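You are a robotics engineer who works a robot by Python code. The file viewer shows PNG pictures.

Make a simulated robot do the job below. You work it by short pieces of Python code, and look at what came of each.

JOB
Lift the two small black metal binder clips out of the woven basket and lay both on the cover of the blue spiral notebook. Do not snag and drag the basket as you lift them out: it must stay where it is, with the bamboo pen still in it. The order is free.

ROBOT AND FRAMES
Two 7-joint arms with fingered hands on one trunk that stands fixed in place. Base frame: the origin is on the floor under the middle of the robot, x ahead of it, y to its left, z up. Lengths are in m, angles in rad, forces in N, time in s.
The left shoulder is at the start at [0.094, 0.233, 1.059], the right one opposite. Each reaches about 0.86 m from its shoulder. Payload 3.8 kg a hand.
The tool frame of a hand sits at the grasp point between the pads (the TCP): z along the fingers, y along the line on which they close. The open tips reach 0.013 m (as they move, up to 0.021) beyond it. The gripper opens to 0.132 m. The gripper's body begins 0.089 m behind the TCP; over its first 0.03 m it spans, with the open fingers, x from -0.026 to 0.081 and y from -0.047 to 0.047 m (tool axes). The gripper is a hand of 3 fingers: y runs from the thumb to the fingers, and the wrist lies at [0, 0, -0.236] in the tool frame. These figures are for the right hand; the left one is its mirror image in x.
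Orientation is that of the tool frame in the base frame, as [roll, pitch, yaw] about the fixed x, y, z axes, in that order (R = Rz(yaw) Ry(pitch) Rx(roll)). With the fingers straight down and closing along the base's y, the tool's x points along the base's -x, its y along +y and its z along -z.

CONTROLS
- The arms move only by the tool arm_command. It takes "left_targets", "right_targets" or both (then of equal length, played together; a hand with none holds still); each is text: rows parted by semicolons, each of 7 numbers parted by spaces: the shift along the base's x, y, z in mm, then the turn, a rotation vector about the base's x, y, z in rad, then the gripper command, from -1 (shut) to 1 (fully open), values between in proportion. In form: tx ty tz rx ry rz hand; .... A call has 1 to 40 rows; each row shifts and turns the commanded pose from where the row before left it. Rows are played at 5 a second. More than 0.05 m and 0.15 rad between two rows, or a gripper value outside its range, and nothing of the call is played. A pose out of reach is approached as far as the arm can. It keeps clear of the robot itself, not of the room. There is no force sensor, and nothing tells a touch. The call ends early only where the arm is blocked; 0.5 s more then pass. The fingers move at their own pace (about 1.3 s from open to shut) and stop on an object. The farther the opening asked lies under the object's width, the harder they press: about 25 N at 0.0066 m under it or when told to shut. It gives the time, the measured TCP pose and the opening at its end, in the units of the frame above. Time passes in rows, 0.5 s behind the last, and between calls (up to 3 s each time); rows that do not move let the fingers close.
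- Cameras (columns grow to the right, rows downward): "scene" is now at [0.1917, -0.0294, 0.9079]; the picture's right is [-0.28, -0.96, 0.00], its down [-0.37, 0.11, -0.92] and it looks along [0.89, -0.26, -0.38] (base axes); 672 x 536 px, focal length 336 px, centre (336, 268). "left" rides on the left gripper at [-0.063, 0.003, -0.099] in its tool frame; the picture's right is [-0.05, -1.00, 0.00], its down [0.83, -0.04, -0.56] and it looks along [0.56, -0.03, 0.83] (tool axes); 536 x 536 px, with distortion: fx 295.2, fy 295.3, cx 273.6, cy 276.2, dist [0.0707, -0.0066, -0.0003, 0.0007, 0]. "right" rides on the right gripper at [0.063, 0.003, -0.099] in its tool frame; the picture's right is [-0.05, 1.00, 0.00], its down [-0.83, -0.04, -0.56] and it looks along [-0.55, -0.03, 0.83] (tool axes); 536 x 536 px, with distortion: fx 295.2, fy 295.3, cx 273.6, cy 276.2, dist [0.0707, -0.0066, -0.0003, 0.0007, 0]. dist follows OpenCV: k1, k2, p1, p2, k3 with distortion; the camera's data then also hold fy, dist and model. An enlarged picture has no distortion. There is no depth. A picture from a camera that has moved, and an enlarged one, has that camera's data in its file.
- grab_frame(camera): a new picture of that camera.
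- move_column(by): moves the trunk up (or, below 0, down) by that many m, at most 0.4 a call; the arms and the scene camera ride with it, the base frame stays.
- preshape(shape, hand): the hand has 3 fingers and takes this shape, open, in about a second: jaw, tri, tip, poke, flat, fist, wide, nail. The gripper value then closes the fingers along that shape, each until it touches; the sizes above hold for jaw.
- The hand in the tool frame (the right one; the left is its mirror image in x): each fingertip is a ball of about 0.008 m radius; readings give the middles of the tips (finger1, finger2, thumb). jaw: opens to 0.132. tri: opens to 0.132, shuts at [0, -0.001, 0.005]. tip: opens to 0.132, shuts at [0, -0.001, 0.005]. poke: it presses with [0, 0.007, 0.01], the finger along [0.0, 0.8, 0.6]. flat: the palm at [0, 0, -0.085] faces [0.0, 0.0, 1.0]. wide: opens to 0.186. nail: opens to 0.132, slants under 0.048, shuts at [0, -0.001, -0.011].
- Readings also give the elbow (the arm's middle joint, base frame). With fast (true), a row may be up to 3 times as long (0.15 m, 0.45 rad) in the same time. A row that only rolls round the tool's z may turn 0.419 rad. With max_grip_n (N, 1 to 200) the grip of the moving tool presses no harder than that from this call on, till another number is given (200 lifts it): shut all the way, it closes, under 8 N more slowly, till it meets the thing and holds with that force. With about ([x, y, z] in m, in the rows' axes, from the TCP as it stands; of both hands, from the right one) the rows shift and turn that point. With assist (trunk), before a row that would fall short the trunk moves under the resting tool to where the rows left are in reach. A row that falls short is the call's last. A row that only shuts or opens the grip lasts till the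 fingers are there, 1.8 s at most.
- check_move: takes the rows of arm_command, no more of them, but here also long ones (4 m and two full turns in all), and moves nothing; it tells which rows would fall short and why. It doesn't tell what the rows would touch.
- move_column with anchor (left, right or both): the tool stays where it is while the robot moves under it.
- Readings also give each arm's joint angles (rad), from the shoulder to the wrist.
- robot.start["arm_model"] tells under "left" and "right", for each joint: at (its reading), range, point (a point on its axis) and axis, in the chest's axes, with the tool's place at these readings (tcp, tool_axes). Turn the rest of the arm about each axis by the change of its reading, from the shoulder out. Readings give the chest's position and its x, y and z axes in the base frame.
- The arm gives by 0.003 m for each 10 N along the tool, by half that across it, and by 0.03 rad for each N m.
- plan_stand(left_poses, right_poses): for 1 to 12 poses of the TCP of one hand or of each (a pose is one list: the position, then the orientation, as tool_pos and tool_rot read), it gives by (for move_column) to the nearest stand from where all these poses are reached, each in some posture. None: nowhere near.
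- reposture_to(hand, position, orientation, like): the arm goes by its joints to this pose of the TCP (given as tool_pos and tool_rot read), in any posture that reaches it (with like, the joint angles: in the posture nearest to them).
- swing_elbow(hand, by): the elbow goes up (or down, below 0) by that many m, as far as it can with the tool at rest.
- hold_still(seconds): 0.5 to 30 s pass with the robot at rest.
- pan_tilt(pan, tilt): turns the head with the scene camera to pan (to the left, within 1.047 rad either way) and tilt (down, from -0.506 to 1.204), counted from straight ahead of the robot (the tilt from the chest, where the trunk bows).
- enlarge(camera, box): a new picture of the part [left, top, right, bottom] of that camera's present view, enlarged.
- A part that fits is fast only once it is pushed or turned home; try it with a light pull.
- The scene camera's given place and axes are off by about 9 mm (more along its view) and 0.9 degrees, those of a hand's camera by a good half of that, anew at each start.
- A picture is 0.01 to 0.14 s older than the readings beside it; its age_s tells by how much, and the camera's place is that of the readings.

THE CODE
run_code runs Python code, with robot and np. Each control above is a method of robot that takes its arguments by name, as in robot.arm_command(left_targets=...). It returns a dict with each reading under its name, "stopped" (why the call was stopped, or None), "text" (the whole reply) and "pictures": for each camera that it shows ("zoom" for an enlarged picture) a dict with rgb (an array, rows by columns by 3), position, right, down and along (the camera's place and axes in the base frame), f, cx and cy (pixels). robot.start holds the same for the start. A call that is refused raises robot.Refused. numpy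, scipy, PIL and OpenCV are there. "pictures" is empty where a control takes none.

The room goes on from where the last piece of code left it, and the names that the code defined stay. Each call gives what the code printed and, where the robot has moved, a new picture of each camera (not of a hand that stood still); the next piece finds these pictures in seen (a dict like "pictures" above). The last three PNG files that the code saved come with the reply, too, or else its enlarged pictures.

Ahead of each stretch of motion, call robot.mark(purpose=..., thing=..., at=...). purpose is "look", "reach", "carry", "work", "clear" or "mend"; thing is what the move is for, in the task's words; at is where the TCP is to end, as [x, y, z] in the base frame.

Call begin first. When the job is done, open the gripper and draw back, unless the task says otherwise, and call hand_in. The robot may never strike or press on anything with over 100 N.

Request:
begin()

```text
The code runs in /workdir/runs/start0.
clock: 0.0
left_tool_pos: [0.4834, 0.0502, 1.0179]
left_tool_rot: [-3.141, -0.001, -3.14]
left_width: 0.1318
left_shape: jaw
left_fingertips: [[-0.0117, 0.0736, 0.0054], [0.0114, 0.0739, 0.0051], [0.0002, -0.0746, 0.0039]]
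left_joint angles: [2.22, 0.836, -1.031, 1.609, -1.304, 1.922, -0.218]
left_elbow: [0.3972, 0.3144, 1.145]
right_tool_pos: [0.3484, -0.3281, 0.9484]
right_tool_rot: [3.141, 0.0, 3.141]
right_width: 0.1318
right_shape: jaw
right_fingertips: [[0.0117, 0.0737, 0.0048], [-0.0121, 0.0739, 0.0055], [-0.0001, -0.0745, 0.0041]]
right_joint angles: [0.426, 1.892, 0.49, 2.236, -1.108, 1.688, 2.47]
right_elbow: [0.1445, -0.5417, 1.1363]
trunk travel left (down, up): [-0.35, 0.132]
chest position: [0.0473, -0.0002, 1.0487]
chest axes: [[0.874, 0.0, -0.4859], [0.0, 1.0, 0.0], [0.4859, 0.0, 0.874]]
head pan, tilt: [-0.286, 0.391]
at 0 s; pictures: scene, right, left
```

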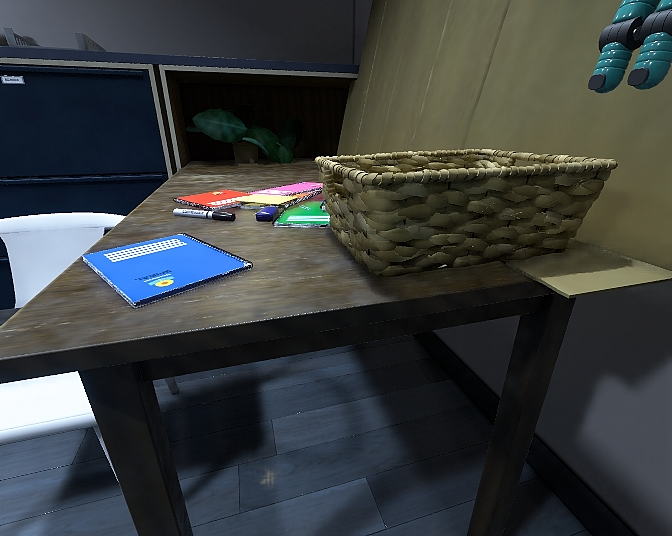

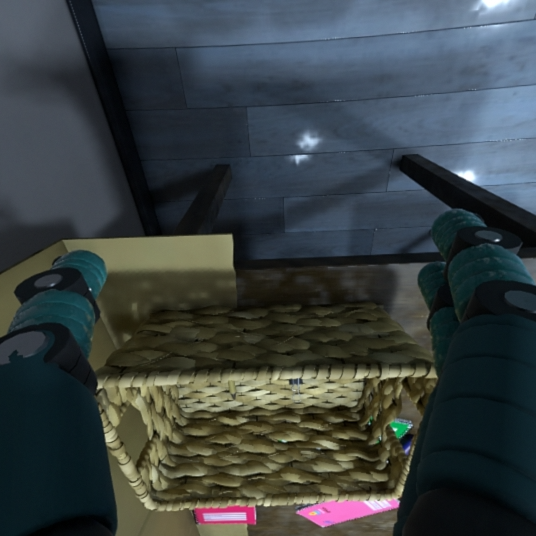

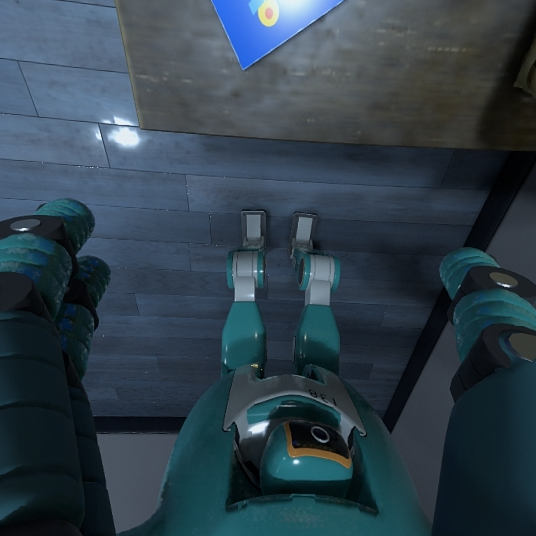

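```python
print(robot.start.keys())
for k,v in robot.start['pictures'].items():
    print(k,{a:b for a,b in v.items() if a!='rgb'})
print(robot.start['arm_model'])
print(robot.start['text'])
r=robot.enlarge(camera='right',box=[140,340,420,520])
print(r['text'])
r=robot.enlarge(camera='scene',box=[300,120,640,300])
```

```text
dict_keys(['stopped', 'text', 'clock', 'left_tool_pos', 'left_tool_rot', 'left_width', 'left_shape', 'left_fingertips', 'left_joint angles', 'left_elbow', 'right_tool_pos', 'right_tool_rot', 'right_width', 'right_shape', 'right_fingertips', 'right_joint angles', 'right_elbow', 'trunk travel left (down, up)', 'chest position', 'chest axes', 'head pan, tilt', 'pictures', 'arm_model'])
scene {'position': array([ 0.1917, -0.0294,  0.9079]), 'right': array([-0.2816, -0.9595,  0.    ]), 'down': array([-0.3656,  0.1073, -0.9246]), 'along': array([ 0.8872, -0.2603, -0.381 ]), 'f': 336.2, 'cx': 336.0, 'cy': 268.0, 'age_s': 0.024}
right {'position': array([ 0.2861, -0.3243,  1.0473]), 'right': array([5.180e-02, 9.986e-01, 5.000e-04]), 'down': array([ 0.8308, -0.0434,  0.5549]), 'along': array([ 0.5542, -0.0283, -0.8319]), 'f': 295.2, 'cx': 273.6, 'cy': 276.2, 'fy': 295.3, 'dist': array([ 0.0707, -0.0066, -0.0003,  0.0007,  0.    ]), 'model': 'radial', 'age_s': 0.031}
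left {'position': array([0.5454, 0.0527, 1.1176]), 'right': array([ 5.350e-02, -9.986e-01,  2.000e-04]), 'down': array([-0.8294, -0.0442,  0.5569]), 'along': array([-0.5561, -0.03  , -0.8306]), 'f': 295.2, 'cx': 273.6, 'cy': 276.2, 'fy': 295.3, 'dist': array([ 0.0707, -0.0066, -0.0003,  0.0007,  0.    ]), 'model': 'radial', 'age_s': 0.022}
{'left': {'at': [2.22023, 0.83514, -1.03079, 1.60972, -1.30394, 1.92248, -0.21764], 'range': [[-1.15192, 2.96706], [-0.40143, 2.56563], [-2.56563, 2.56563], [0.03491, 2.51327], [-2.86234, 2.86234], [-2.00713, 2.00713], [-3.00197, 3.00197]], 'point': [[0.02, 0.1739, 0.0], [0.0362, 0.2332, 0.0313], [0.1025, 0.2655, 0.0939], [0.2582, 0.314, 0.2527], [0.2795, 0.2356, 0.3104], [0.2817, 0.0501, 0.3915], [0.3084, 0.0501, 0.3434]], 'axis': [[0.0, -0.9553, -0.2955], [-0.6048, -0.2354, 0.7608], [-0.6851, -0.3335, -0.6477], [0.7275, -0.2676, -0.6318], [-0.0107, 0.9163, -0.4004], [0.8536, 0.2169, 0.4736], [-0.4853, 0.0005, 0.8744]], 'slides': [False, False, False, False, False, False, False], 'tcp': [0.3964, 0.05, 0.1848], 'tool_axes': [[-0.8744, -0.0011, -0.4853], [-0.0007, 1.0, -0.0009], [0.4853, -0.0005, -0.8744]]}, 'right': {'at': [0.42656, 1.89124, 0.49096, 2.23507, -1.10759, 1.68704, 2.46999], 'range': [[-1.15192, 2.96706], [-0.40143, 2.56563], [-2.56563, 2.56563], [0.03491, 2.51327], [-2.86234, 2.86234], [-2.00713, 2.00713], [-3.00197, 3.00197]], 'point': [[0.02, -0.1739, 0.0], [0.0284, -0.2424, 0.0017], [0.0276, -0.3342, 0.032], [0.0437, -0.5413, 0.1251], [0.1007, -0.485, 0.1844], [0.1986, -0.3276, 0.2658], [0.2253, -0.3276, 0.2177]], 'axis': [[0.0, -0.9553, 0.2955], [-0.9104, -0.1223, -0.3952], [-0.0085, -0.9496, 0.3132], [-0.794, 0.1968, 0.5752], [0.4839, 0.7774, 0.4019], [-0.6841, 0.6224, -0.3803], [0.486, 0.0001, -0.8739]], 'slides': [False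, False, False, False, False, False, False], 'tcp': [0.3135, -0.3276, 0.0592], 'tool_axes': [[-0.8739, 0.0003, -0.486], [0.0002, 1.0, 0.0003], [0.486, 0.0001, -0.8739]]}}
clock: 0.0
left_tool_pos: [0.4834, 0.0502, 1.0179]
left_tool_rot: [-3.141, -0.001, -3.14]
left_width: 0.1318
left_shape: jaw
left_fingertips: [[-0.0117, 0.0736, 0.0054], [0.0114, 0.0739, 0.0051], [0.0002, -0.0746, 0.0039]]
left_joint angles: [2.22, 0.836, -1.031, 1.609, -1.304, 1.922, -0.218]
left_elbow: [0.3972, 0.3144, 1.145]
right_tool_pos: [0.3484, -0.3281, 0.9484]
right_tool_rot: [3.141, 0.0, 3.141]
right_width: 0.1318
right_shape: jaw
right_fingertips: [[0.0117, 0.0737, 0.0048], [-0.0121, 0.0739, 0.0055], [-0.0001, -0.0745, 0.0041]]
right_joint angles: [0.426, 1.892, 0.49, 2.236, -1.108, 1.688, 2.47]
right_elbow: [0.1445, -0.5417, 1.1363]
trunk travel left (down, up): [-0.35, 0.132]
chest position: [0.0473, -0.0002, 1.0487]
chest axes: [[0.874, 0.0, -0.4859], [0.0, 1.0, 0.0], [0.4859, 0.0, 0.874]]
head pan, tilt: [-0.286, 0.391]
1.95 times; it has an f, cx and cy of its own
at 0 s; pictures: 002_zoom.png, 003_zoom.png
```

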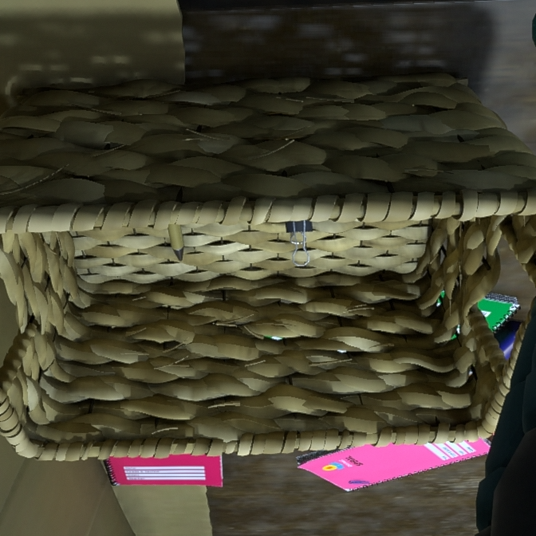

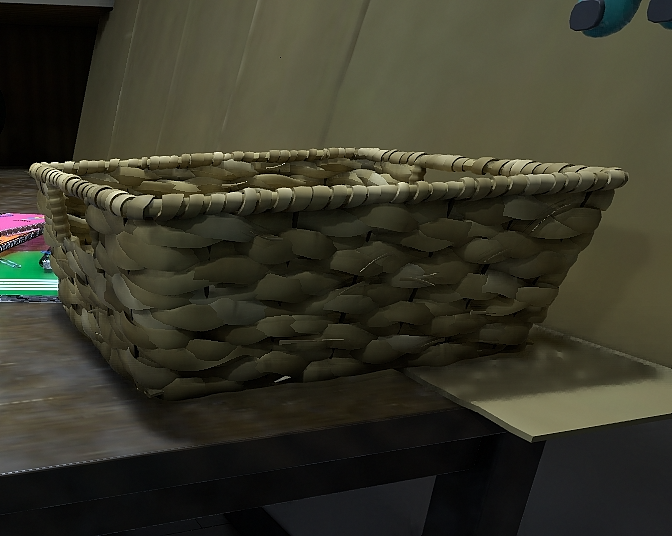

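```python
import cv2
from PIL import Image
def ray(c,u,v):
    if 'dist' in c and c.get('dist') is not None:
        K=np.array([[c['f'],0,c['cx']],[0,c.get('fy',c['f']),c['cy']],[0,0,1]])
        p=cv2.undistortPoints(np.array([[[u,v]]],float),K,np.array(c['dist']))[0,0]
    else:
        p=np.array([(u-c['cx'])/c['f'],(v-c['cy'])/c.get('fy',c['f'])])
    d=np.array(c['along'])+p[0]*np.array(c['right'])+p[1]*np.array(c['down'])
    return np.array(c['position']),d/np.linalg.norm(d)
def onz(c,u,v,z):
    o,d=ray(c,u,v); return o+d*(z-o[2])/d[2]
def tri(*rs):
    A=np.zeros((3,3));b=np.zeros(3)
    for o,d in rs:
        M=np.eye(3)-np.outer(d,d);A+=M;b+=M@o
    p=np.linalg.solve(A,b)
    return p,[round(float(np.linalg.norm(np.cross(p-o,d))),4) for o,d in rs]
def proj(c,P):
    q=np.array(P)-np.array(c['position'])
    x=q@c['right']/(q@c['along']);y=q@c['down']/(q@c['along'])
    if c.get('dist') is not None:
        k1,k2,p1,p2,k3=c['dist'];r2=x*x+y*y;s=1+k1*r2+k2*r2*r2+k3*r2**3
        x,y=x*s+2*p1*x*y+p2*(r2+2*x*x),y*s+p1*(r2+2*y*y)+2*p2*x*y
    return np.array([c['cx']+c['f']*x,c['cy']+c.get('fy',c['f'])*y])
np.set_printoptions(precision=4,suppress=True)
S0=robot.start['pictures']
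sc,rc,lc=S0['scene'],S0['right'],S0['left']
print('nb corner',tri(ray(sc,135,307),ray(lc,245,69)))
print('paper corner',tri(ray(sc,570,297),ray(rc,232,235)))
print('rim near-right',tri(ray(sc,617,163),ray(rc,96,381)))
print('rim near-left',tri(ray(sc,368,180),ray(rc,436,368)))
print('rim far-left',tri(ray(sc,317,160),ray(rc,402,495)))
print('rim far-right',tri(ray(sc,486,151),ray(rc,148,508)))
z1=robot.enlarge(camera='scene',box=[60,200,280,330])
z2=robot.enlarge(camera='right',box=[250,350,340,440])
z3=robot.enlarge(camera='left',box=[100,0,400,200])
```

```text
nb corner (array([0.5459, 0.0834, 0.7373]), [0.0011, 0.0011])
paper corner (array([ 0.439 , -0.3794,  0.7321]), [0.0034, 0.0034])
rim near-right (array([ 0.5179, -0.5006,  0.867 ]), [0.0029, 0.0029])
rim near-left (array([ 0.54  , -0.1719,  0.8519]), [0.0064, 0.0064])
rim far-left (array([ 0.7891, -0.1704,  0.8584]), [0.0003, 0.0003])
rim far-right (array([ 0.8015, -0.5302,  0.8648]), [0.0033, 0.0033])
at 0 s; pictures: 004_zoom.png, 005_zoom.png, 006_zoom.png
```

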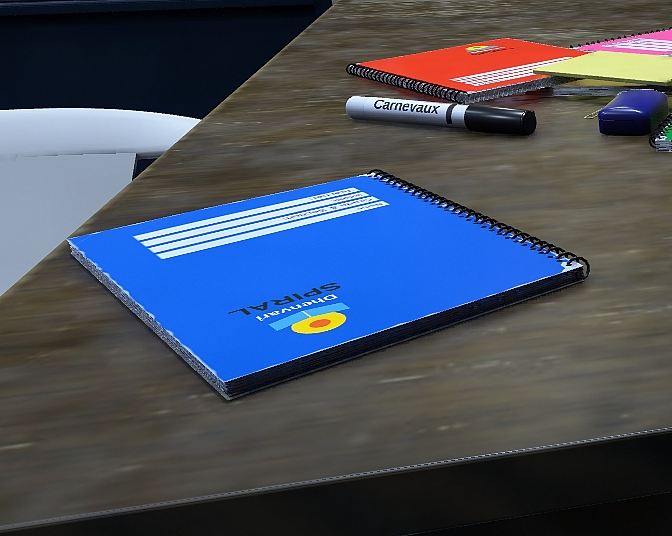

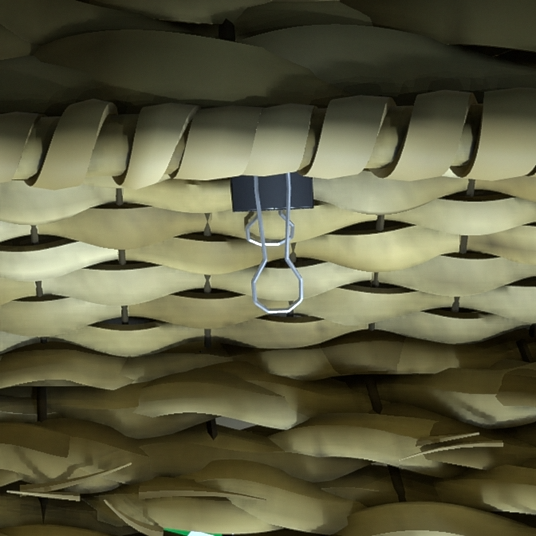

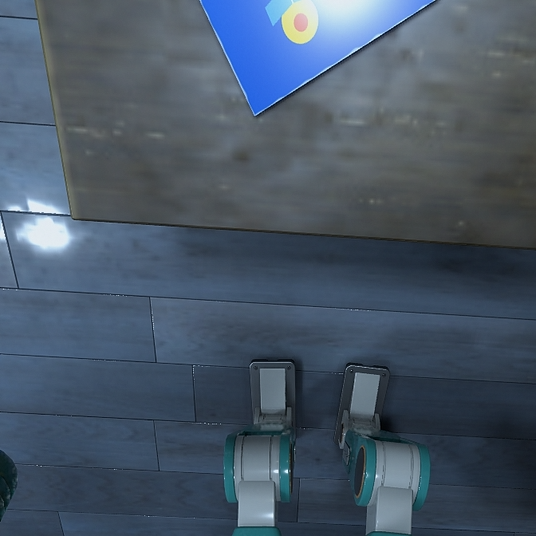

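```python
Z2=z2['pictures']['zoom'];Z1=z1['pictures']['zoom']
print('clip',onz(Z2,272,195,0.75),onz(Z2,232,208,0.75),onz(Z2,313,208,0.75),onz(Z2,277,312,0.755))
print('pen tip',onz(rc,234,390,0.75))
print('panel corner',onz(rc,65,240,0.735), onz(rc,232,235,0.735), onz(rc,140,530,0.735),onz(rc,248,530,0.735))
print('panel edge',tri(ray(sc,672,268),ray(rc,65,240)))
for p in [(68,240),(370,175),(585,265),(226,383)]:
    print('nb',onz(Z1,*p,0.743))
print('basket floor far',onz(rc,183,413,0.745),onz(rc,358,407,0.745))
print('basket bottom near',onz(rc,158,310,0.737),onz(rc,378,303,0.737))
print(robot.check_move(right_targets="250 0 0 0 0 0 0; 80 0 -195 0 0 0 0")['text'])
```

```text
clip [ 0.6853 -0.3101  0.75  ] [ 0.6902 -0.3208  0.75  ] [ 0.6913 -0.2993  0.75  ] [ 0.7295 -0.3095  0.755 ]
pen tip [ 0.7002 -0.4093  0.75  ]
panel corner [ 0.4322 -0.5703  0.735 ] [ 0.4343 -0.3802  0.735 ] [ 1.2811 -0.7299  0.735 ] [ 1.3126 -0.4469  0.735 ]
panel edge (array([ 0.4408, -0.5597,  0.7427]), [0.0129, 0.0129])
nb [0.7199 0.1889 0.743 ]
nb [0.7928 0.0682 0.743 ]
nb [ 0.6206 -0.0385  0.743 ]
nb [0.5444 0.084  0.743 ]
basket floor far [ 0.7636 -0.5061  0.745 ] [ 0.7623 -0.205   0.745 ]
basket bottom near [ 0.5395 -0.4938  0.737 ] [ 0.5429 -0.1983  0.737 ]
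right hand would fall short: row 1, 2 (row 1: joint 2 at its end (1 is at the shoulder); short by 0.009 m and 0.0 rad; another posture of the arm reaches the last pose; with assist the robot looks for a place from which the rows are in reach)
right fingertips at the last pose, as now bent (base frame): [[0.667, -0.254, 0.749], [0.691, -0.254, 0.749], [0.679, -0.403, 0.75]]
at 0 s; pictures: scene
```

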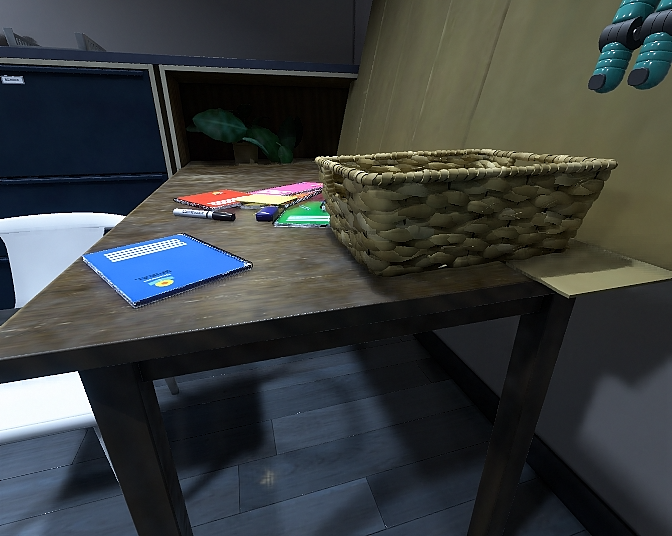

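```python
print('wall',onz(rc,95,0,0),onz(rc,160,230,0),onz(sc,415,335,0),onz(sc,590,530,0))
P=np.pi
poses=[[0.60,-0.33,0.95,P,0,P],[0.685,-0.31,0.755,P,0,P],[0.685,-0.31,0.92,P,0,P],[0.65,0.06,0.76,P,0,P],[0.65,0.0,0.92,P,0,P]]
for ps in [poses,poses[:3],poses[3:4]]:
    try:
        r=robot.plan_stand(right_poses=ps); print(r['text'])
    except Exception as e: print(e)
for t in ["200 0 0 0 0 0 0","230 0 -20 0 0 0 0","200 0 0 0 0 0 0; 130 15 -30 0 0 0 0; 0 0 -165 0 0 0 0","250 0 0 0 0 0.5 0; 80 15 -195 0 0 0 0","250 0 0 0 -0.3 0 0; 80 15 -195 0 0 0 0"]:
    print(t,'->',robot.check_move(right_targets=t)['text'])
```

```text
wall [ 0.1256 -0.7665  0.    ] [ 0.7493 -0.7826  0.    ] [ 1.3934 -0.7753  0.    ] [ 0.5128 -0.7725  0.    ]
by: None
by: None
by: None
200 0 0 0 0 0 0 -> every row is in reach
right fingertips at the last pose, as now bent (base frame): [[0.537, -0.254, 0.944], [0.561, -0.254, 0.944], [0.549, -0.403, 0.945]]
230 0 -20 0 0 0 0 -> every row is in reach
right fingertips at the last pose, as now bent (base frame): [[0.567, -0.254, 0.924], [0.591, -0.254, 0.924], [0.579, -0.403, 0.925]]
200 0 0 0 0 0 0; 130 15 -30 0 0 0 0; 0 0 -165 0 0 0 0 -> right hand would fall short: row 2, 3 (row 2: joint 2 at its end (1 is at the shoulder); short by 0.094 m and 0.0 rad; another posture of the arm reaches the last pose; with assist the robot looks for a place from which the rows are in reach)
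right fingertips at the last pose, as now bent (base frame): [[0.667, -0.239, 0.749], [0.691, -0.239, 0.749], [0.679, -0.388, 0.75]]
250 0 0 0 0 0.5 0; 80 15 -195 0 0 0 0 -> right hand would fall short: row 1, 2 (row 1: joint 2 at its end (1 is at the shoulder); short by 0.009 m and 0.017 rad; another posture of the arm reaches the last pose; with assist the robot looks for a place from which the rows are in reach)
right fingertips at the last pose, as now bent (base frame): [[0.633, -0.253, 0.749], [0.654, -0.242, 0.749], [0.715, -0.378, 0.75]]
250 0 0 0 -0.3 0 0; 80 15 -195 0 0 0 0 -> right hand would fall short: row 2 (row 2: joint 1, 2 at its end (1 is at the shoulder); short by 0.065 m and 0.0 rad; another posture of the arm reaches the last pose; with assist the robot looks for a place from which the rows are in reach)
right fingertips at the last pose, as now bent (base frame): [[0.669, -0.239, 0.745], [0.692, -0.239, 0.752], [0.681, -0.388, 0.75]]
at 0 s; pictures: scene
```

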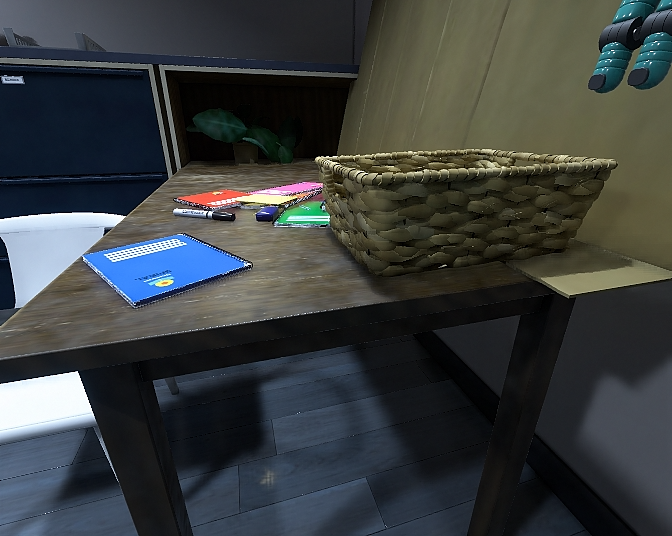

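```python
from scipy.spatial.transform import Rotation as Rot
from scipy.optimize import least_squares
AM=robot.start['arm_model']
def fk(q,hand='right',chest=None,full=False):
    m=AM[hand]
    cp,ca=chest if chest is not None else (np.array(robot.start['chest position']),np.array(robot.start['chest axes']).T)
    R=np.eye(3);t=np.zeros(3);pts=[]
    for i in range(7):
        a=np.array(m['axis'][i]);a=a/np.linalg.norm(a);p=np.array(m['point'][i])
        pts.append(R@p+t)
        Ri=Rot.from_rotvec(a*(q[i]-m['at'][i])).as_matrix()
        t=t+R@(p-Ri@p);R=R@Ri
    pos=R@np.array(m['tcp'])+t
    Rt=R@np.array(m['tool_axes']).T
    if full: return cp+ca@pos,ca@Rt,[cp+ca@p for p in pts]
    return cp+ca@pos,ca@Rt
q0=np.array(robot.start['right_joint angles'])
print(fk(q0,full=True))
print(np.array(robot.start['chest axes']))
print(robot.plan_stand(right_poses=[[0.685,-0.31,0.755,P,0,P]]))
print(robot.plan_stand(right_poses=[[0.5,-0.31,0.85,P,0,P]])['text'])
```

```text
(array([ 0.3496, -0.3281,  0.9477]), array([[-0.9999, -0.0001, -0.0017],
       [-0.0001,  1.    , -0.0023],
       [ 0.0017, -0.0022, -0.9999]]), [array([ 0.0648, -0.1741,  1.039 ]), array([ 0.0729, -0.2426,  1.0364]), array([ 0.087 , -0.3344,  1.0633]), array([ 0.1463, -0.5414,  1.137 ]), array([ 0.2249, -0.4851,  1.1609]), array([ 0.35  , -0.3276,  1.1841]), array([ 0.3499, -0.3277,  1.1291])])
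[[ 0.874   0.     -0.4859]
 [ 0.      1.      0.    ]
 [ 0.4859  0.      0.874 ]]
{'stopped': None, 'text': 'by: None', 'by': None, 'pictures': {}}
by: 0.0
at 0 s; pictures: scene
```

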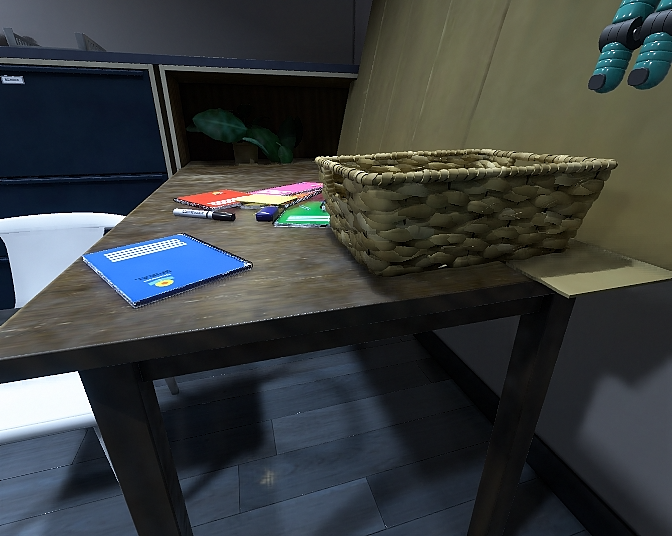

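```python
def Rtool(tilt=0,yaw=0,roll=0):
    # yaw about vertical of the hand (0 = start), then lean: tilt>0 = fingers point forward (+x); roll>0 = fingers point to +y
    R0=Rot.from_euler('xyz',[P,0,P]).as_matrix()
    return Rot.from_rotvec([roll,0,0]).as_matrix()@Rot.from_rotvec([0,-tilt,0]).as_matrix()@Rot.from_rotvec([0,0,yaw]).as_matrix()@R0
def rpy(R): return Rot.from_matrix(R).as_euler('xyz')
def ik(pos,R,qi,hand='right',w=0.002):
    rg=np.array(AM[hand]['range']);qi=np.clip(qi,rg[:,0]+0.021,rg[:,1]-0.021)
    def f(q):
        p,Rr=fk(q,hand)
        U,_,V=np.linalg.svd(Rr);Rr=U@V
        return np.r_[p-pos,0.3*Rot.from_matrix(Rr@R.T).as_rotvec(),w*(q-qi)]
    s=least_squares(f,qi,bounds=(rg[:,0]+0.02,rg[:,1]-0.02))
    return s.x,np.linalg.norm(s.fun[:6])
qg=np.array([2.0,0.9,-1.0,1.3,-1.2,1.7,2.5])
for pos,t,y,ro in [((0.61,-0.33,0.95),0,0,0),((0.61,-0.33,0.93),0,0,0),((0.685,-0.31,0.755),0,0,0),((0.685,-0.31,0.755),0.15,0,0),((0.685,-0.31,0.755),0.25,0,0),((0.685,-0.31,0.90),0.15,0,0),((0.685,-0.31,0.90),0.25,0,0),((0.62,0.03,0.755),0,0,0),((0.62,0.03,0.755),0.15,0,0),((0.64,0.05,0.755),0.25,0.4,0),((0.64,0.05,0.90),0.25,0.4,0)]:
    q,e=ik(np.array(pos),Rtool(t,y,ro),qg)
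    print(pos,t,y,q,round(e,4),'elbow',fk(q,full=True)[2][3])
ql,e=ik(np.array((0.61,-0.33,0.94)),Rtool(0,0),qg)
for s in np.linspace(0,1,11):
    p,R,pts=fk(q0+(ql-q0)*s,full=True);print(round(s,1),p,R[:,2],pts[3])
```

```text
(0.61, -0.33, 0.95) 0 0 [ 2.0071  1.2325 -1.1298  1.2301 -1.4915  1.8211  2.0501] 0.0 elbow [ 0.3411 -0.4366  1.1104]
(0.61, -0.33, 0.93) 0 0 [ 1.968   1.2388 -1.1331  1.258  -1.4955  1.7814  2.0597] 0.0 elbow [ 0.3396 -0.4404  1.102 ]
(0.685, -0.31, 0.755) 0 0 [ 1.8223  0.8844 -1.2778  0.7502 -1.5672  1.462   1.8377] 0.0001 elbow [ 0.3917 -0.3595  1.0236]
(0.685, -0.31, 0.755) 0.15 0 [ 1.7548  1.0322 -1.2448  1.0653 -1.6486  1.3164  2.0087] 0.0 elbow [ 0.3684 -0.4052  1.0242]
(0.685, -0.31, 0.755) 0.25 0 [ 1.7116  1.1041 -1.2282  1.2205 -1.7215  1.2222  2.1052] 0.0 elbow [ 0.354  -0.4266  1.0237]
(0.685, -0.31, 0.9) 0.15 0 [ 1.9793  1.0888 -1.1954  1.0521 -1.5952  1.5777  1.985 ] 0.0 elbow [ 0.3687 -0.4027  1.0899]
(0.685, -0.31, 0.9) 0.25 0 [ 1.9327  1.1658 -1.1628  1.2161 -1.6413  1.4902  2.0676] 0.0 elbow [ 0.3539 -0.4254  1.0863]
(0.62, 0.03, 0.755) 0 0 [ 1.985   0.353  -1.3487  0.8256 -1.6099  1.4724  2.4689] 0.0 elbow [ 0.4124 -0.1832  1.0218]
(0.62, 0.03, 0.755) 0.15 0 [ 1.9604  0.4475 -1.3602  1.0901 -1.7551  1.3951  2.6558] 0.0 elbow [ 0.4159 -0.2147  1.0213]
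(0.64, 0.05, 0.755) 0.25 0.4 [ 1.9894  0.3911 -1.4092  1.0331 -1.8108  1.3201  2.2856] 0.0 elbow [ 0.4143 -0.1947  1.0246]
(0.64, 0.05, 0.9) 0.25 0.4 [ 2.1992  0.4527 -1.3136  1.0353 -1.6782  1.5288  2.2337] 0.0 elbow [ 0.4127 -0.1954  1.1021]
0.0 [ 0.3496 -0.3281  0.9477] [-0.0017 -0.0023 -0.9999] [ 0.1463 -0.5414  1.137 ]
0.1 [ 0.378  -0.3424  0.949 ] [ 0.0238  0.067  -0.9974] [ 0.1505 -0.5468  1.1165]
0.2 [ 0.4055 -0.3541  0.9463] [ 0.0399  0.1285 -0.9908] [ 0.1608 -0.5491  1.0967]
0.3 [ 0.4326 -0.3617  0.9402] [ 0.0457  0.1791 -0.9827] [ 0.1767 -0.5477  1.0792]
0.4 [ 0.4597 -0.3644  0.9321] [ 0.0416  0.2155 -0.9756] [ 0.1973 -0.5426  1.0654]
0.5 [ 0.4867 -0.3624  0.9236] [ 0.0296  0.2346 -0.9716] [ 0.2214 -0.5336  1.0565]
0.6 [ 0.5132 -0.3565  0.9167] [ 0.0132  0.2334 -0.9722] [ 0.2476 -0.5208  1.0535]
0.7 [ 0.539  -0.3484  0.913 ] [-0.003   0.2098 -0.9777] [ 0.2742 -0.5045  1.057 ]
0.8 [ 0.5639 -0.3399  0.9145] [-0.0138  0.1625 -0.9865] [ 0.2996 -0.485   1.0671]
0.9 [ 0.5876 -0.3332  0.9228] [-0.014   0.0919 -0.9956] [ 0.3221 -0.4628  1.0837]
1.0 [ 0.61 -0.33  0.94] [ 0.     -0.     -0.9999] [ 0.3403 -0.4386  1.1062]
at 0 s; pictures: none, as the robot has not moved
```

```python
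tgt=np.array((0.615,-0.33,0.98))
ql,e=ik(tgt,Rtool(0,0),np.array([1.8,1.2,-0.9,1.3,-1.4,1.8,2.1]))
print(ql,e)
for s in np.linspace(0,1,6):
    p,R,pts=fk(q0+(ql-q0)*s,full=True);print(round(s,1),p,R[:,2],pts[3])
robot.mark(purpose='reach',thing='binder clips in the woven basket',at=tgt.tolist())
r=robot.reposture_to(hand='right',position=tgt.tolist(),orientation=[P,0,P],like=ql.tolist())
print(r['text'])
```

```text
[ 2.0034  1.1733 -0.9859  1.1437 -1.5834  1.9413  2.0168] 1.2659702837956958e-05
0.0 [ 0.3496 -0.3281  0.9477] [-0.0017 -0.0023 -0.9999] [ 0.1463 -0.5414  1.137 ]
0.2 [ 0.4105 -0.3609  0.9546] [ 0.0619  0.1216 -0.9906] [ 0.1615 -0.5494  1.0937]
0.4 [ 0.4675 -0.3766  0.9467] [ 0.0718  0.2062 -0.9758] [ 0.201  -0.5416  1.0604]
0.6 [ 0.5228 -0.3698  0.9376] [ 0.0404  0.2263 -0.9732] [ 0.2552 -0.5166  1.0488]
0.8 [ 0.5735 -0.3491  0.9438] [ 0.0023  0.1588 -0.9872] [ 0.3104 -0.4758  1.0652]
1.0 [ 0.615 -0.33   0.98 ] [ 0.     -0.     -0.9999] [ 0.3518 -0.4231  1.109 ]
clock: 3.8
left_tool_pos: [0.4832, 0.0502, 1.0179]
left_tool_rot: [-3.141, -0.003, -3.14]
left_width: 0.1318
left_shape: jaw
left_fingertips: [[-0.0117, 0.0736, 0.0054], [0.0114, 0.0739, 0.0051], [0.0002, -0.0746, 0.0039]]
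left_joint angles: [2.22, 0.834, -1.03, 1.609, -1.304, 1.923, -0.218]
left_elbow: [0.3972, 0.3144, 1.145]
right_tool_pos: [0.6142, -0.3294, 0.98]
right_tool_rot: [3.138, -0.002, 3.136]
right_width: 0.1318
right_shape: jaw
right_fingertips: [[0.0117, 0.0737, 0.0048], [-0.0121, 0.0739, 0.0055], [-0.0001, -0.0745, 0.0041]]
right_joint angles: [1.991, 1.168, -0.962, 1.136, -1.595, 1.951, 2.018]
right_elbow: [0.3536, -0.4212, 1.107]
trunk travel left (down, up): [-0.35, 0.132]
chest position: [0.0472, -0.0003, 1.0486]
chest axes: [[0.874, 0.0001, -0.4859], [0.0, 1.0, 0.0001], [0.4859, 0.0, 0.874]]
head pan, tilt: [-0.286, 0.391]
at 4 s; pictures: scene, right
```

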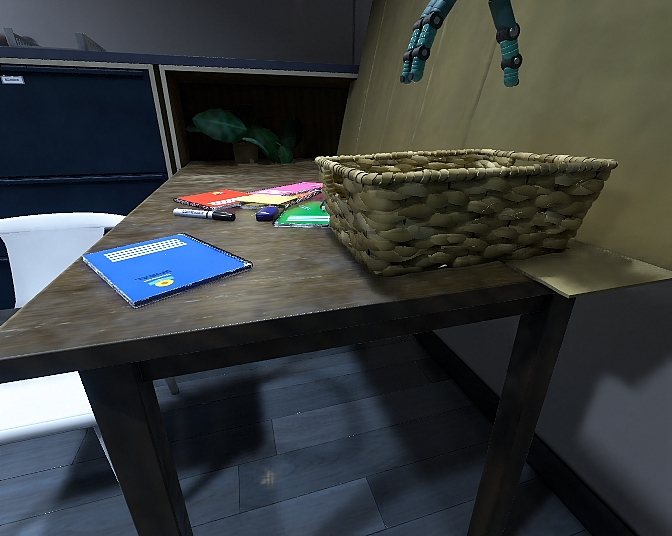

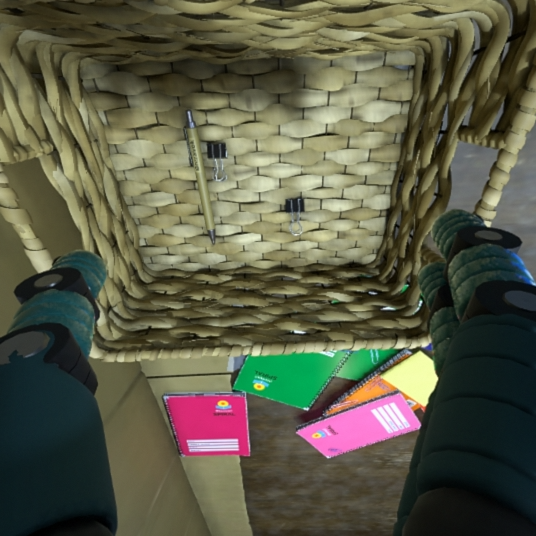

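```python
S1=seen; rc1=S1['right']
print({a:b for a,b in rc1.items() if a!='rgb'})
zA=robot.enlarge(camera='right',box=[250,170,340,260])['pictures']['zoom']
zB=robot.enlarge(camera='right',box=[165,110,255,200])['pictures']['zoom']
zC=robot.enlarge(camera='right',box=[150,90,330,270])['pictures']['zoom']
```

```text
{'position': array([ 0.5518, -0.3261,  1.08  ]), 'right': array([0.059 , 0.9982, 0.0052]), 'down': array([ 0.8313, -0.052 ,  0.5534]), 'along': array([ 0.5527, -0.0283, -0.8328]), 'f': 295.2, 'cx': 273.6, 'cy': 276.2, 'fy': 295.3, 'dist': array([ 0.0707, -0.0066, -0.0003,  0.0007,  0.    ]), 'model': 'radial', 'age_s': 0.023}
at 4 s; pictures: 023_zoom.png, 024_zoom.png, 025_zoom.png
```

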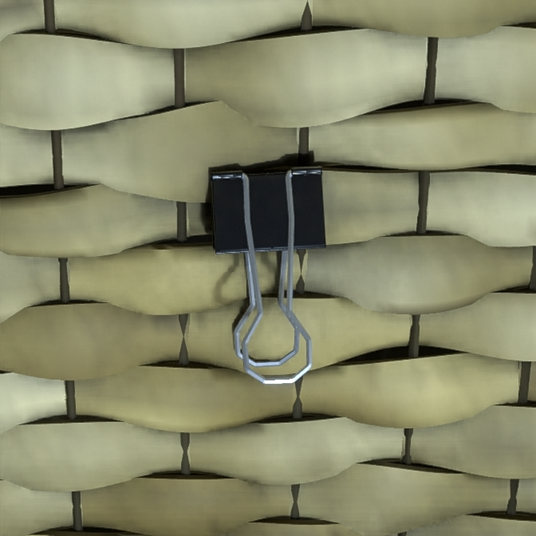

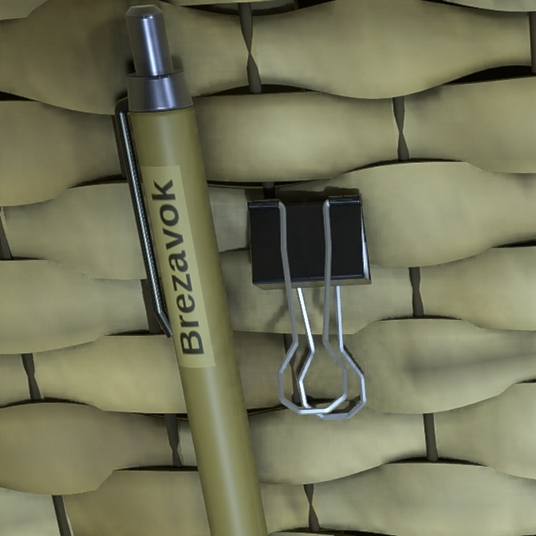

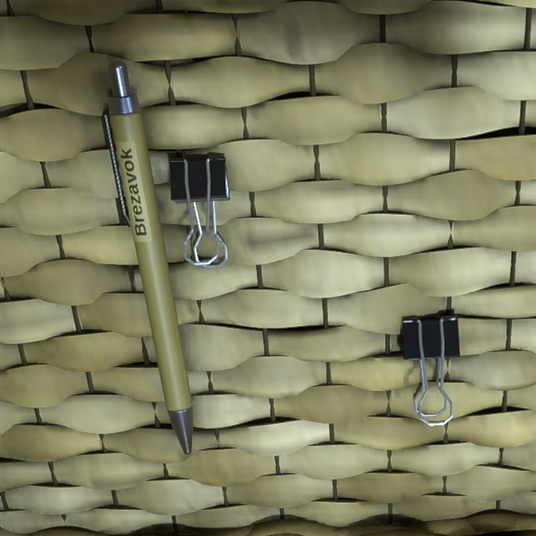

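```python
for n,a,b in [('backL',(233,210),(215,250)),('backR',(313,207),(325,245)),('upper tip',(277,312),(278,381)),('lower tip',(270,245),(268,364))]:
    print(n,tri(ray(Z2,*a),ray(zA,*b)))
ZZ=robot.enlarge(camera='right',box=[170,190,260,280])['pictures']['zoom']
print('pen tip',tri(ray(rc,235.5,392),ray(rc1,213,244)))
zf=0.745
for n,c,pts in [('A',zA,[(212,175,0.002),(322,171,0.002),(215,250,0.009),(325,245,0.009),(268,364,0.001),(278,381,0.02)]),('B',zB,[(249,203,0.002),(361,197,0.002),(253,283,0.009),(368,277,0.009),(371,284,0),(335,417,0.001),(313,412,0.02)]),('pen',zB,[(145,8,0.005),(131,112,0.005),(192,110,0.005),(218,280,0.005),(157,280,0.005),(265,530,0.005),(207,530,0.005)])]:
    for u,v,h in pts: print(n,(u,v),onz(c,u,v,zf+h))
for p in [(82,58),(415,52),(150,277),(378,265)]: print('floor corner',onz(rc1,*p,zf))
for p in [(92,358),(428,340),(0,170),(510,150),(40,260)]: print('rim',onz(rc1,*p,0.86))
```

```text
backL (array([ 0.6784, -0.3192,  0.7593]), [0.0015, 0.0015])
backR (array([ 0.6788, -0.2984,  0.7591]), [0.0017, 0.0017])
upper tip (array([ 0.6989, -0.3089,  0.7753]), [0.0017, 0.0017])
lower tip (array([ 0.7073, -0.3092,  0.7496]), [0.0017, 0.0017])
pen tip (array([ 0.7248, -0.4123,  0.7365]), [0.0009, 0.0009])
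A (212, 175) [ 0.6681 -0.3174  0.747 ]
A (322, 171) [ 0.6686 -0.2962  0.747 ]
A (215, 250) [ 0.6806 -0.3176  0.754 ]
A (325, 245) [ 0.6808 -0.2963  0.754 ]
A (268, 364) [ 0.7091 -0.3073  0.746 ]
A (278, 381) [ 0.7039 -0.3065  0.765 ]
B (249, 203) [ 0.6057 -0.3966  0.747 ]
B (361, 197) [ 0.6059 -0.3771  0.747 ]
B (253, 283) [ 0.6175 -0.3968  0.754 ]
B (368, 277) [ 0.6177 -0.3767  0.754 ]
B (371, 284) [ 0.6207 -0.3777  0.745 ]
B (335, 417) [ 0.6435 -0.3876  0.746 ]
B (313, 412) [ 0.6372 -0.3878  0.765 ]
pen (145, 8) [ 0.5749 -0.4075  0.75  ]
pen (131, 112) [ 0.59   -0.4131  0.75  ]
pen (192, 110) [ 0.5903 -0.4029  0.75  ]
pen (218, 280) [ 0.6174 -0.4037  0.75  ]
pen (157, 280) [ 0.6167 -0.4144  0.75  ]
pen (265, 530) [ 0.6627 -0.4035  0.75  ]
pen (207, 530) [ 0.662  -0.4145  0.75  ]
floor corner [ 0.534  -0.4921  0.745 ]
floor corner [ 0.5459 -0.1997  0.745 ]
floor corner [ 0.765  -0.5037  0.745 ]
floor corner [ 0.765  -0.1989  0.745 ]
rim [ 0.7893 -0.5311  0.86  ]
rim [ 0.7859 -0.1806  0.86  ]
rim [ 0.5986 -0.5163  0.86  ]
rim [ 0.606  -0.1688  0.86  ]
rim [ 0.6697 -0.526   0.86  ]
at 4 s; pictures: 026_zoom.png
```

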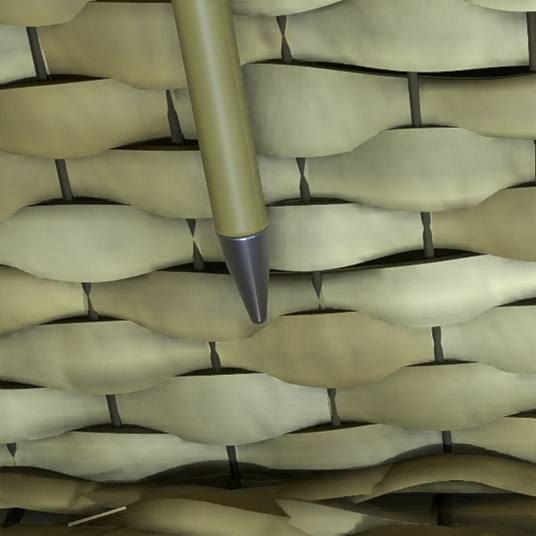

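```python
robot.mark(purpose='reach',thing='first binder clip',at=[0.677,-0.308,0.76])
r=robot.preshape(shape='tip',hand='right')
print(r['text'])
print(robot.check_move(right_targets="63 22 -80 0 0 0 -0.4; 0 0 -140 0 0 0 -0.4")['text'])
zz=robot.enlarge(camera='scene',box=[385,0,545,128])
```

```text
clock: 4.7
left_tool_pos: [0.4834, 0.0503, 1.0179]
left_tool_rot: [-3.141, -0.001, -3.14]
left_width: 0.1318
left_shape: jaw
left_fingertips: [[-0.0117, 0.0736, 0.0054], [0.0114, 0.0739, 0.0051], [0.0002, -0.0746, 0.0039]]
left_joint angles: [2.22, 0.834, -1.03, 1.609, -1.304, 1.923, -0.218]
left_elbow: [0.3972, 0.3144, 1.145]
right_tool_pos: [0.6143, -0.3295, 0.9804]
right_tool_rot: [-3.139, -0.003, 3.141]
right_width: 0.1318
right_shape: tip
right_fingertips: [[0.0117, 0.0737, 0.0048], [-0.0121, 0.0739, 0.0055], [-0.0001, -0.0745, 0.0041]]
right_joint angles: [1.993, 1.164, -0.963, 1.136, -1.6, 1.953, 2.012]
right_elbow: [0.3532, -0.4219, 1.1062]
trunk travel left (down, up): [-0.35, 0.132]
chest position: [0.0474, -0.0001, 1.0486]
chest axes: [[0.874, 0.0, -0.486], [0.0, 1.0, -0.0001], [0.486, 0.0001, 0.874]]
head pan, tilt: [-0.286, 0.391]
every row is in reach
right fingertips at the last pose, as now bent (base frame): [[0.666, -0.234, 0.755], [0.69, -0.234, 0.755], [0.678, -0.383, 0.756]]
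at 5 s; pictures: scene, 029_zoom.png
```

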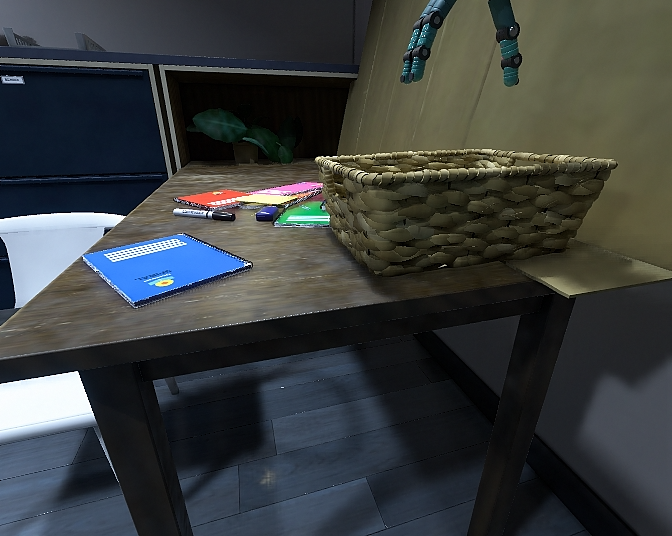

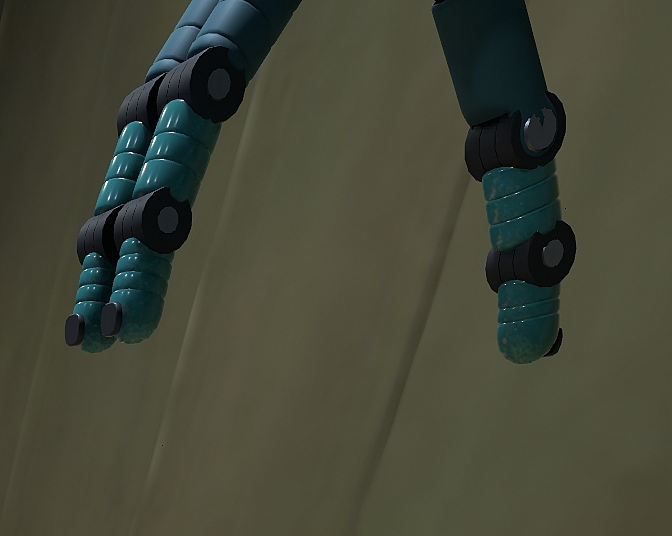

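```python
def gv(w): return float(np.clip(w/0.066-1,-1,1))
def fmt(rows): return '; '.join(' '.join(f'{x:.4f}' for x in r) for r in rows)
def ease(n):
    s=np.linspace(0,1,n+1); return 0.5*s+0.5*(3*s**2-2*s**3)
def line(dp,n,g0,g1,rv=(0,0,0)):
    e=ease(n);d=np.diff(e)
    return [list(np.array(dp)*1000*d[i])+list(np.array(rv)*d[i])+[g0+(g1-g0)*e[i+1]] for i in range(n)]
def show(r,h='right'):
    print('stopped',r['stopped'],'t',r['clock'])
    for k in ['tool_pos','tool_rot','width','shape','fingertips','joint angles']: print(' ',k,r[h+'_'+k])
cur=np.array(r['right_tool_pos'])
tgt=np.array([0.676,-0.308,0.81])
R_=line(tgt-cur,8,1,gv(0.04))
L_=line([-0.06,0.21,0],8,1,1)
print(robot.check_move(right_targets=fmt(R_),left_targets=fmt(L_))['text'])
r=robot.arm_command(right_targets=fmt(R_),left_targets=fmt(L_))
show(r);show(r,'left')
```

```text
every row is in reach
left fingertips at the last pose, as now bent (base frame): [[0.435, 0.334, 1.013], [0.411, 0.334, 1.013], [0.423, 0.185, 1.014]]
right fingertips at the last pose, as now bent (base frame): [[0.665, -0.234, 0.805], [0.689, -0.234, 0.805], [0.677, -0.383, 0.806]]
stopped None t 6.7
  tool_pos [0.6763, -0.3099, 0.8096]
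  tool_rot [-3.141, -0.003, 3.141]
  width 0.0464
  shape tip
  fingertips [[0.0122, 0.0291, 0.005], [-0.0121, 0.0287, 0.0046], [-0.0002, -0.0344, 0.0041]]
  joint angles [1.833, 0.941, -1.108, 0.859, -1.669, 1.613, 1.888]
stopped None t 6.7
  tool_pos [0.423, 0.2604, 1.0161]
  tool_rot [-3.139, -0.001, -3.141]
  width 0.1318
  shape jaw
  fingertips [[-0.0117, 0.0736, 0.0054], [0.0114, 0.0739, 0.0051], [0.0002, -0.0746, 0.0039]]
  joint angles [2.25, 1.559, -1.182, 2.007, -1.098, 1.827, -0.532]
at 7 s; pictures: scene, right, left
```

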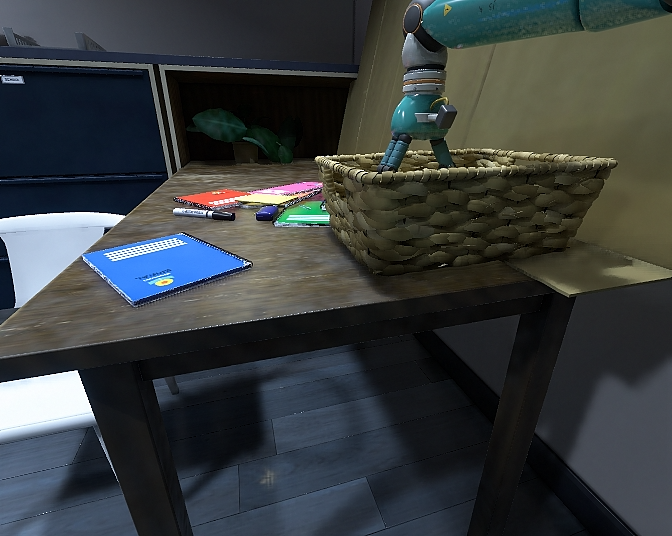

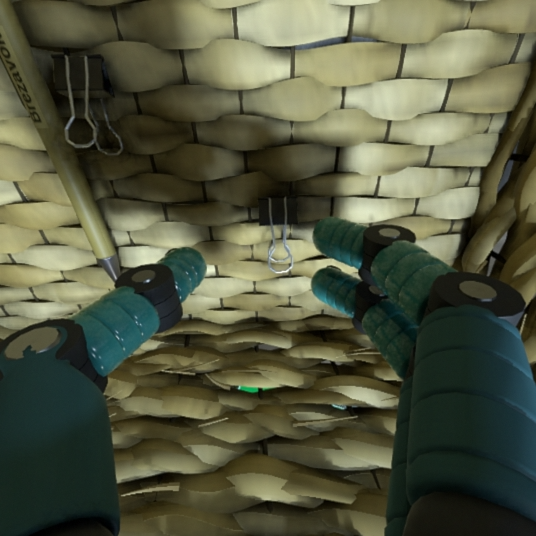

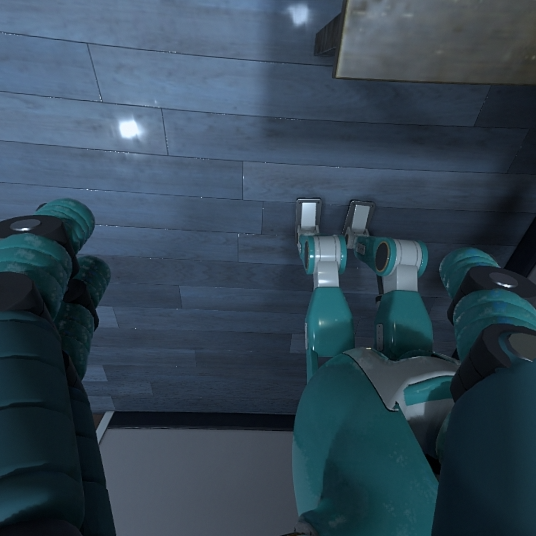

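```python
r2=r; S2=seen; rc2=S2['right']
print({a:b for a,b in rc2.items() if a!='rgb'})
g=robot.grab_frame(camera='right'); print(g['text'][:600])
zA2=robot.enlarge(camera='right',box=[235,188,325,278])['pictures']['zoom']
zB2=robot.enlarge(camera='right',box=[20,40,140,160])['pictures']['zoom']
zF2=robot.enlarge(camera='right',box=[150,150,370,370])['pictures']['zoom']
print({a:b for a,b in zB2.items() if a!='rgb'})
```

```text
{'position': array([ 0.6125, -0.3065,  0.9085]), 'right': array([ 0.0529,  0.9986, -0.0002]), 'down': array([ 0.8331, -0.0441,  0.5513]), 'along': array([ 0.5506, -0.0295, -0.8343]), 'f': 295.2, 'cx': 273.6, 'cy': 276.2, 'fy': 295.3, 'dist': array([ 0.0707, -0.0066, -0.0003,  0.0007,  0.    ]), 'model': 'radial', 'age_s': 0.04}
taken
{'position': array([ 0.6125, -0.3065,  0.9085]), 'right': array([ 0.0529,  0.9986, -0.0002]), 'down': array([ 0.8331, -0.0441,  0.5513]), 'along': array([ 0.5506, -0.0295, -0.8343]), 'f': 1382.3, 'cx': 1130.9, 'cy': 1052.4, 'age_s': 0.04}
at 7 s; pictures: 035_zoom.png, 036_zoom.png, 037_zoom.png
```

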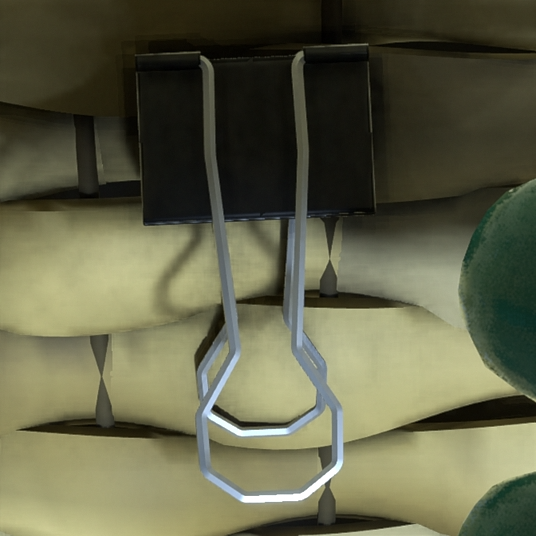

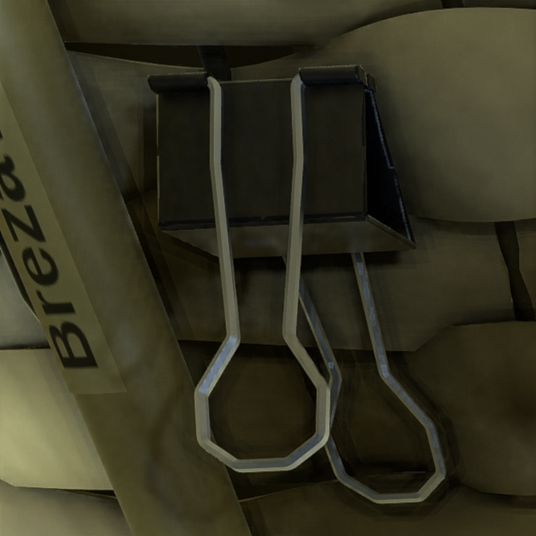

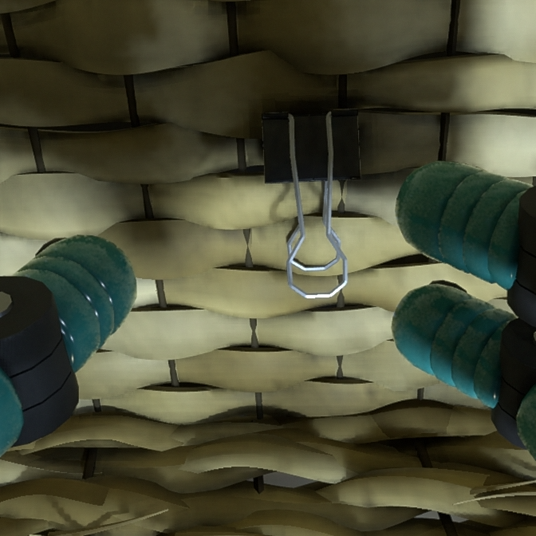

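```python
def rect(c,z,x0,x1,y0,y1,res=0.0004):
    xs=np.arange(x0,x1,res);ys=np.arange(y0,y1,res)
    X,Y=np.meshgrid(xs,ys,indexing='ij')
    q=np.stack([X,Y,np.full_like(X,z)],-1)-c['position']
    d=q@c['along'];x=q@c['right']/d;y=q@c['down']/d
    if c.get('dist') is not None:
        k1,k2,p1,p2,k3=c['dist'];r2=x*x+y*y;s=1+k1*r2+k2*r2*r2
        x,y=x*s+2*p1*x*y+p2*(r2+2*x*x),y*s+p1*(r2+2*y*y)+2*p2*x*y
    u=(c['cx']+c['f']*x).astype('f4');v=(c['cy']+c.get('fy',c['f'])*y).astype('f4')
    return cv2.remap(np.ascontiguousarray(c['rgb']),u,v,cv2.INTER_CUBIC),u,v
# fingertip silhouettes
im=zF2['rgb'].copy()
Image.fromarray(cv2.resize(np.clip(im.astype(float)*1.6,0,255).astype('u1')[120:420],None,fx=2.4,fy=2.4,interpolation=cv2.INTER_CUBIC)).save('f.png')
Rt2=Rot.from_euler('xyz',r2['right_tool_rot']).as_matrix();pt2=np.array(r2['right_tool_pos'])
for t in r2['right_fingertips']:
    Pw=pt2+Rt2@np.array(t);print(t,proj(zF2,Pw),(proj(zF2,Pw)-[0,120])*2.4,0.008*zF2['f']/np.linalg.norm(Pw-zF2['position'])*2.4)
a,_,_=rect(rc1,0.747,0.58,0.76,-0.48,-0.2);b,_,_=rect(rc2,0.747,0.58,0.76,-0.48,-0.2)
Image.fromarray(np.vstack([a,b])).save('r.png')
```

```text
[0.0122, 0.0291, 0.005] [481.2734 208.765 ] [1155.0562  213.0359] 117.39280100156995
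[-0.0121, 0.0287, 0.0046] [467.6541 335.3742] [1122.3699  516.8982] 106.5792139034469
[-0.0002, -0.0344, 0.0041] [ 96.6272 295.9175] [231.9052 422.2021] 109.82892970566532
at 7 s; pictures: f.png, r.png
```

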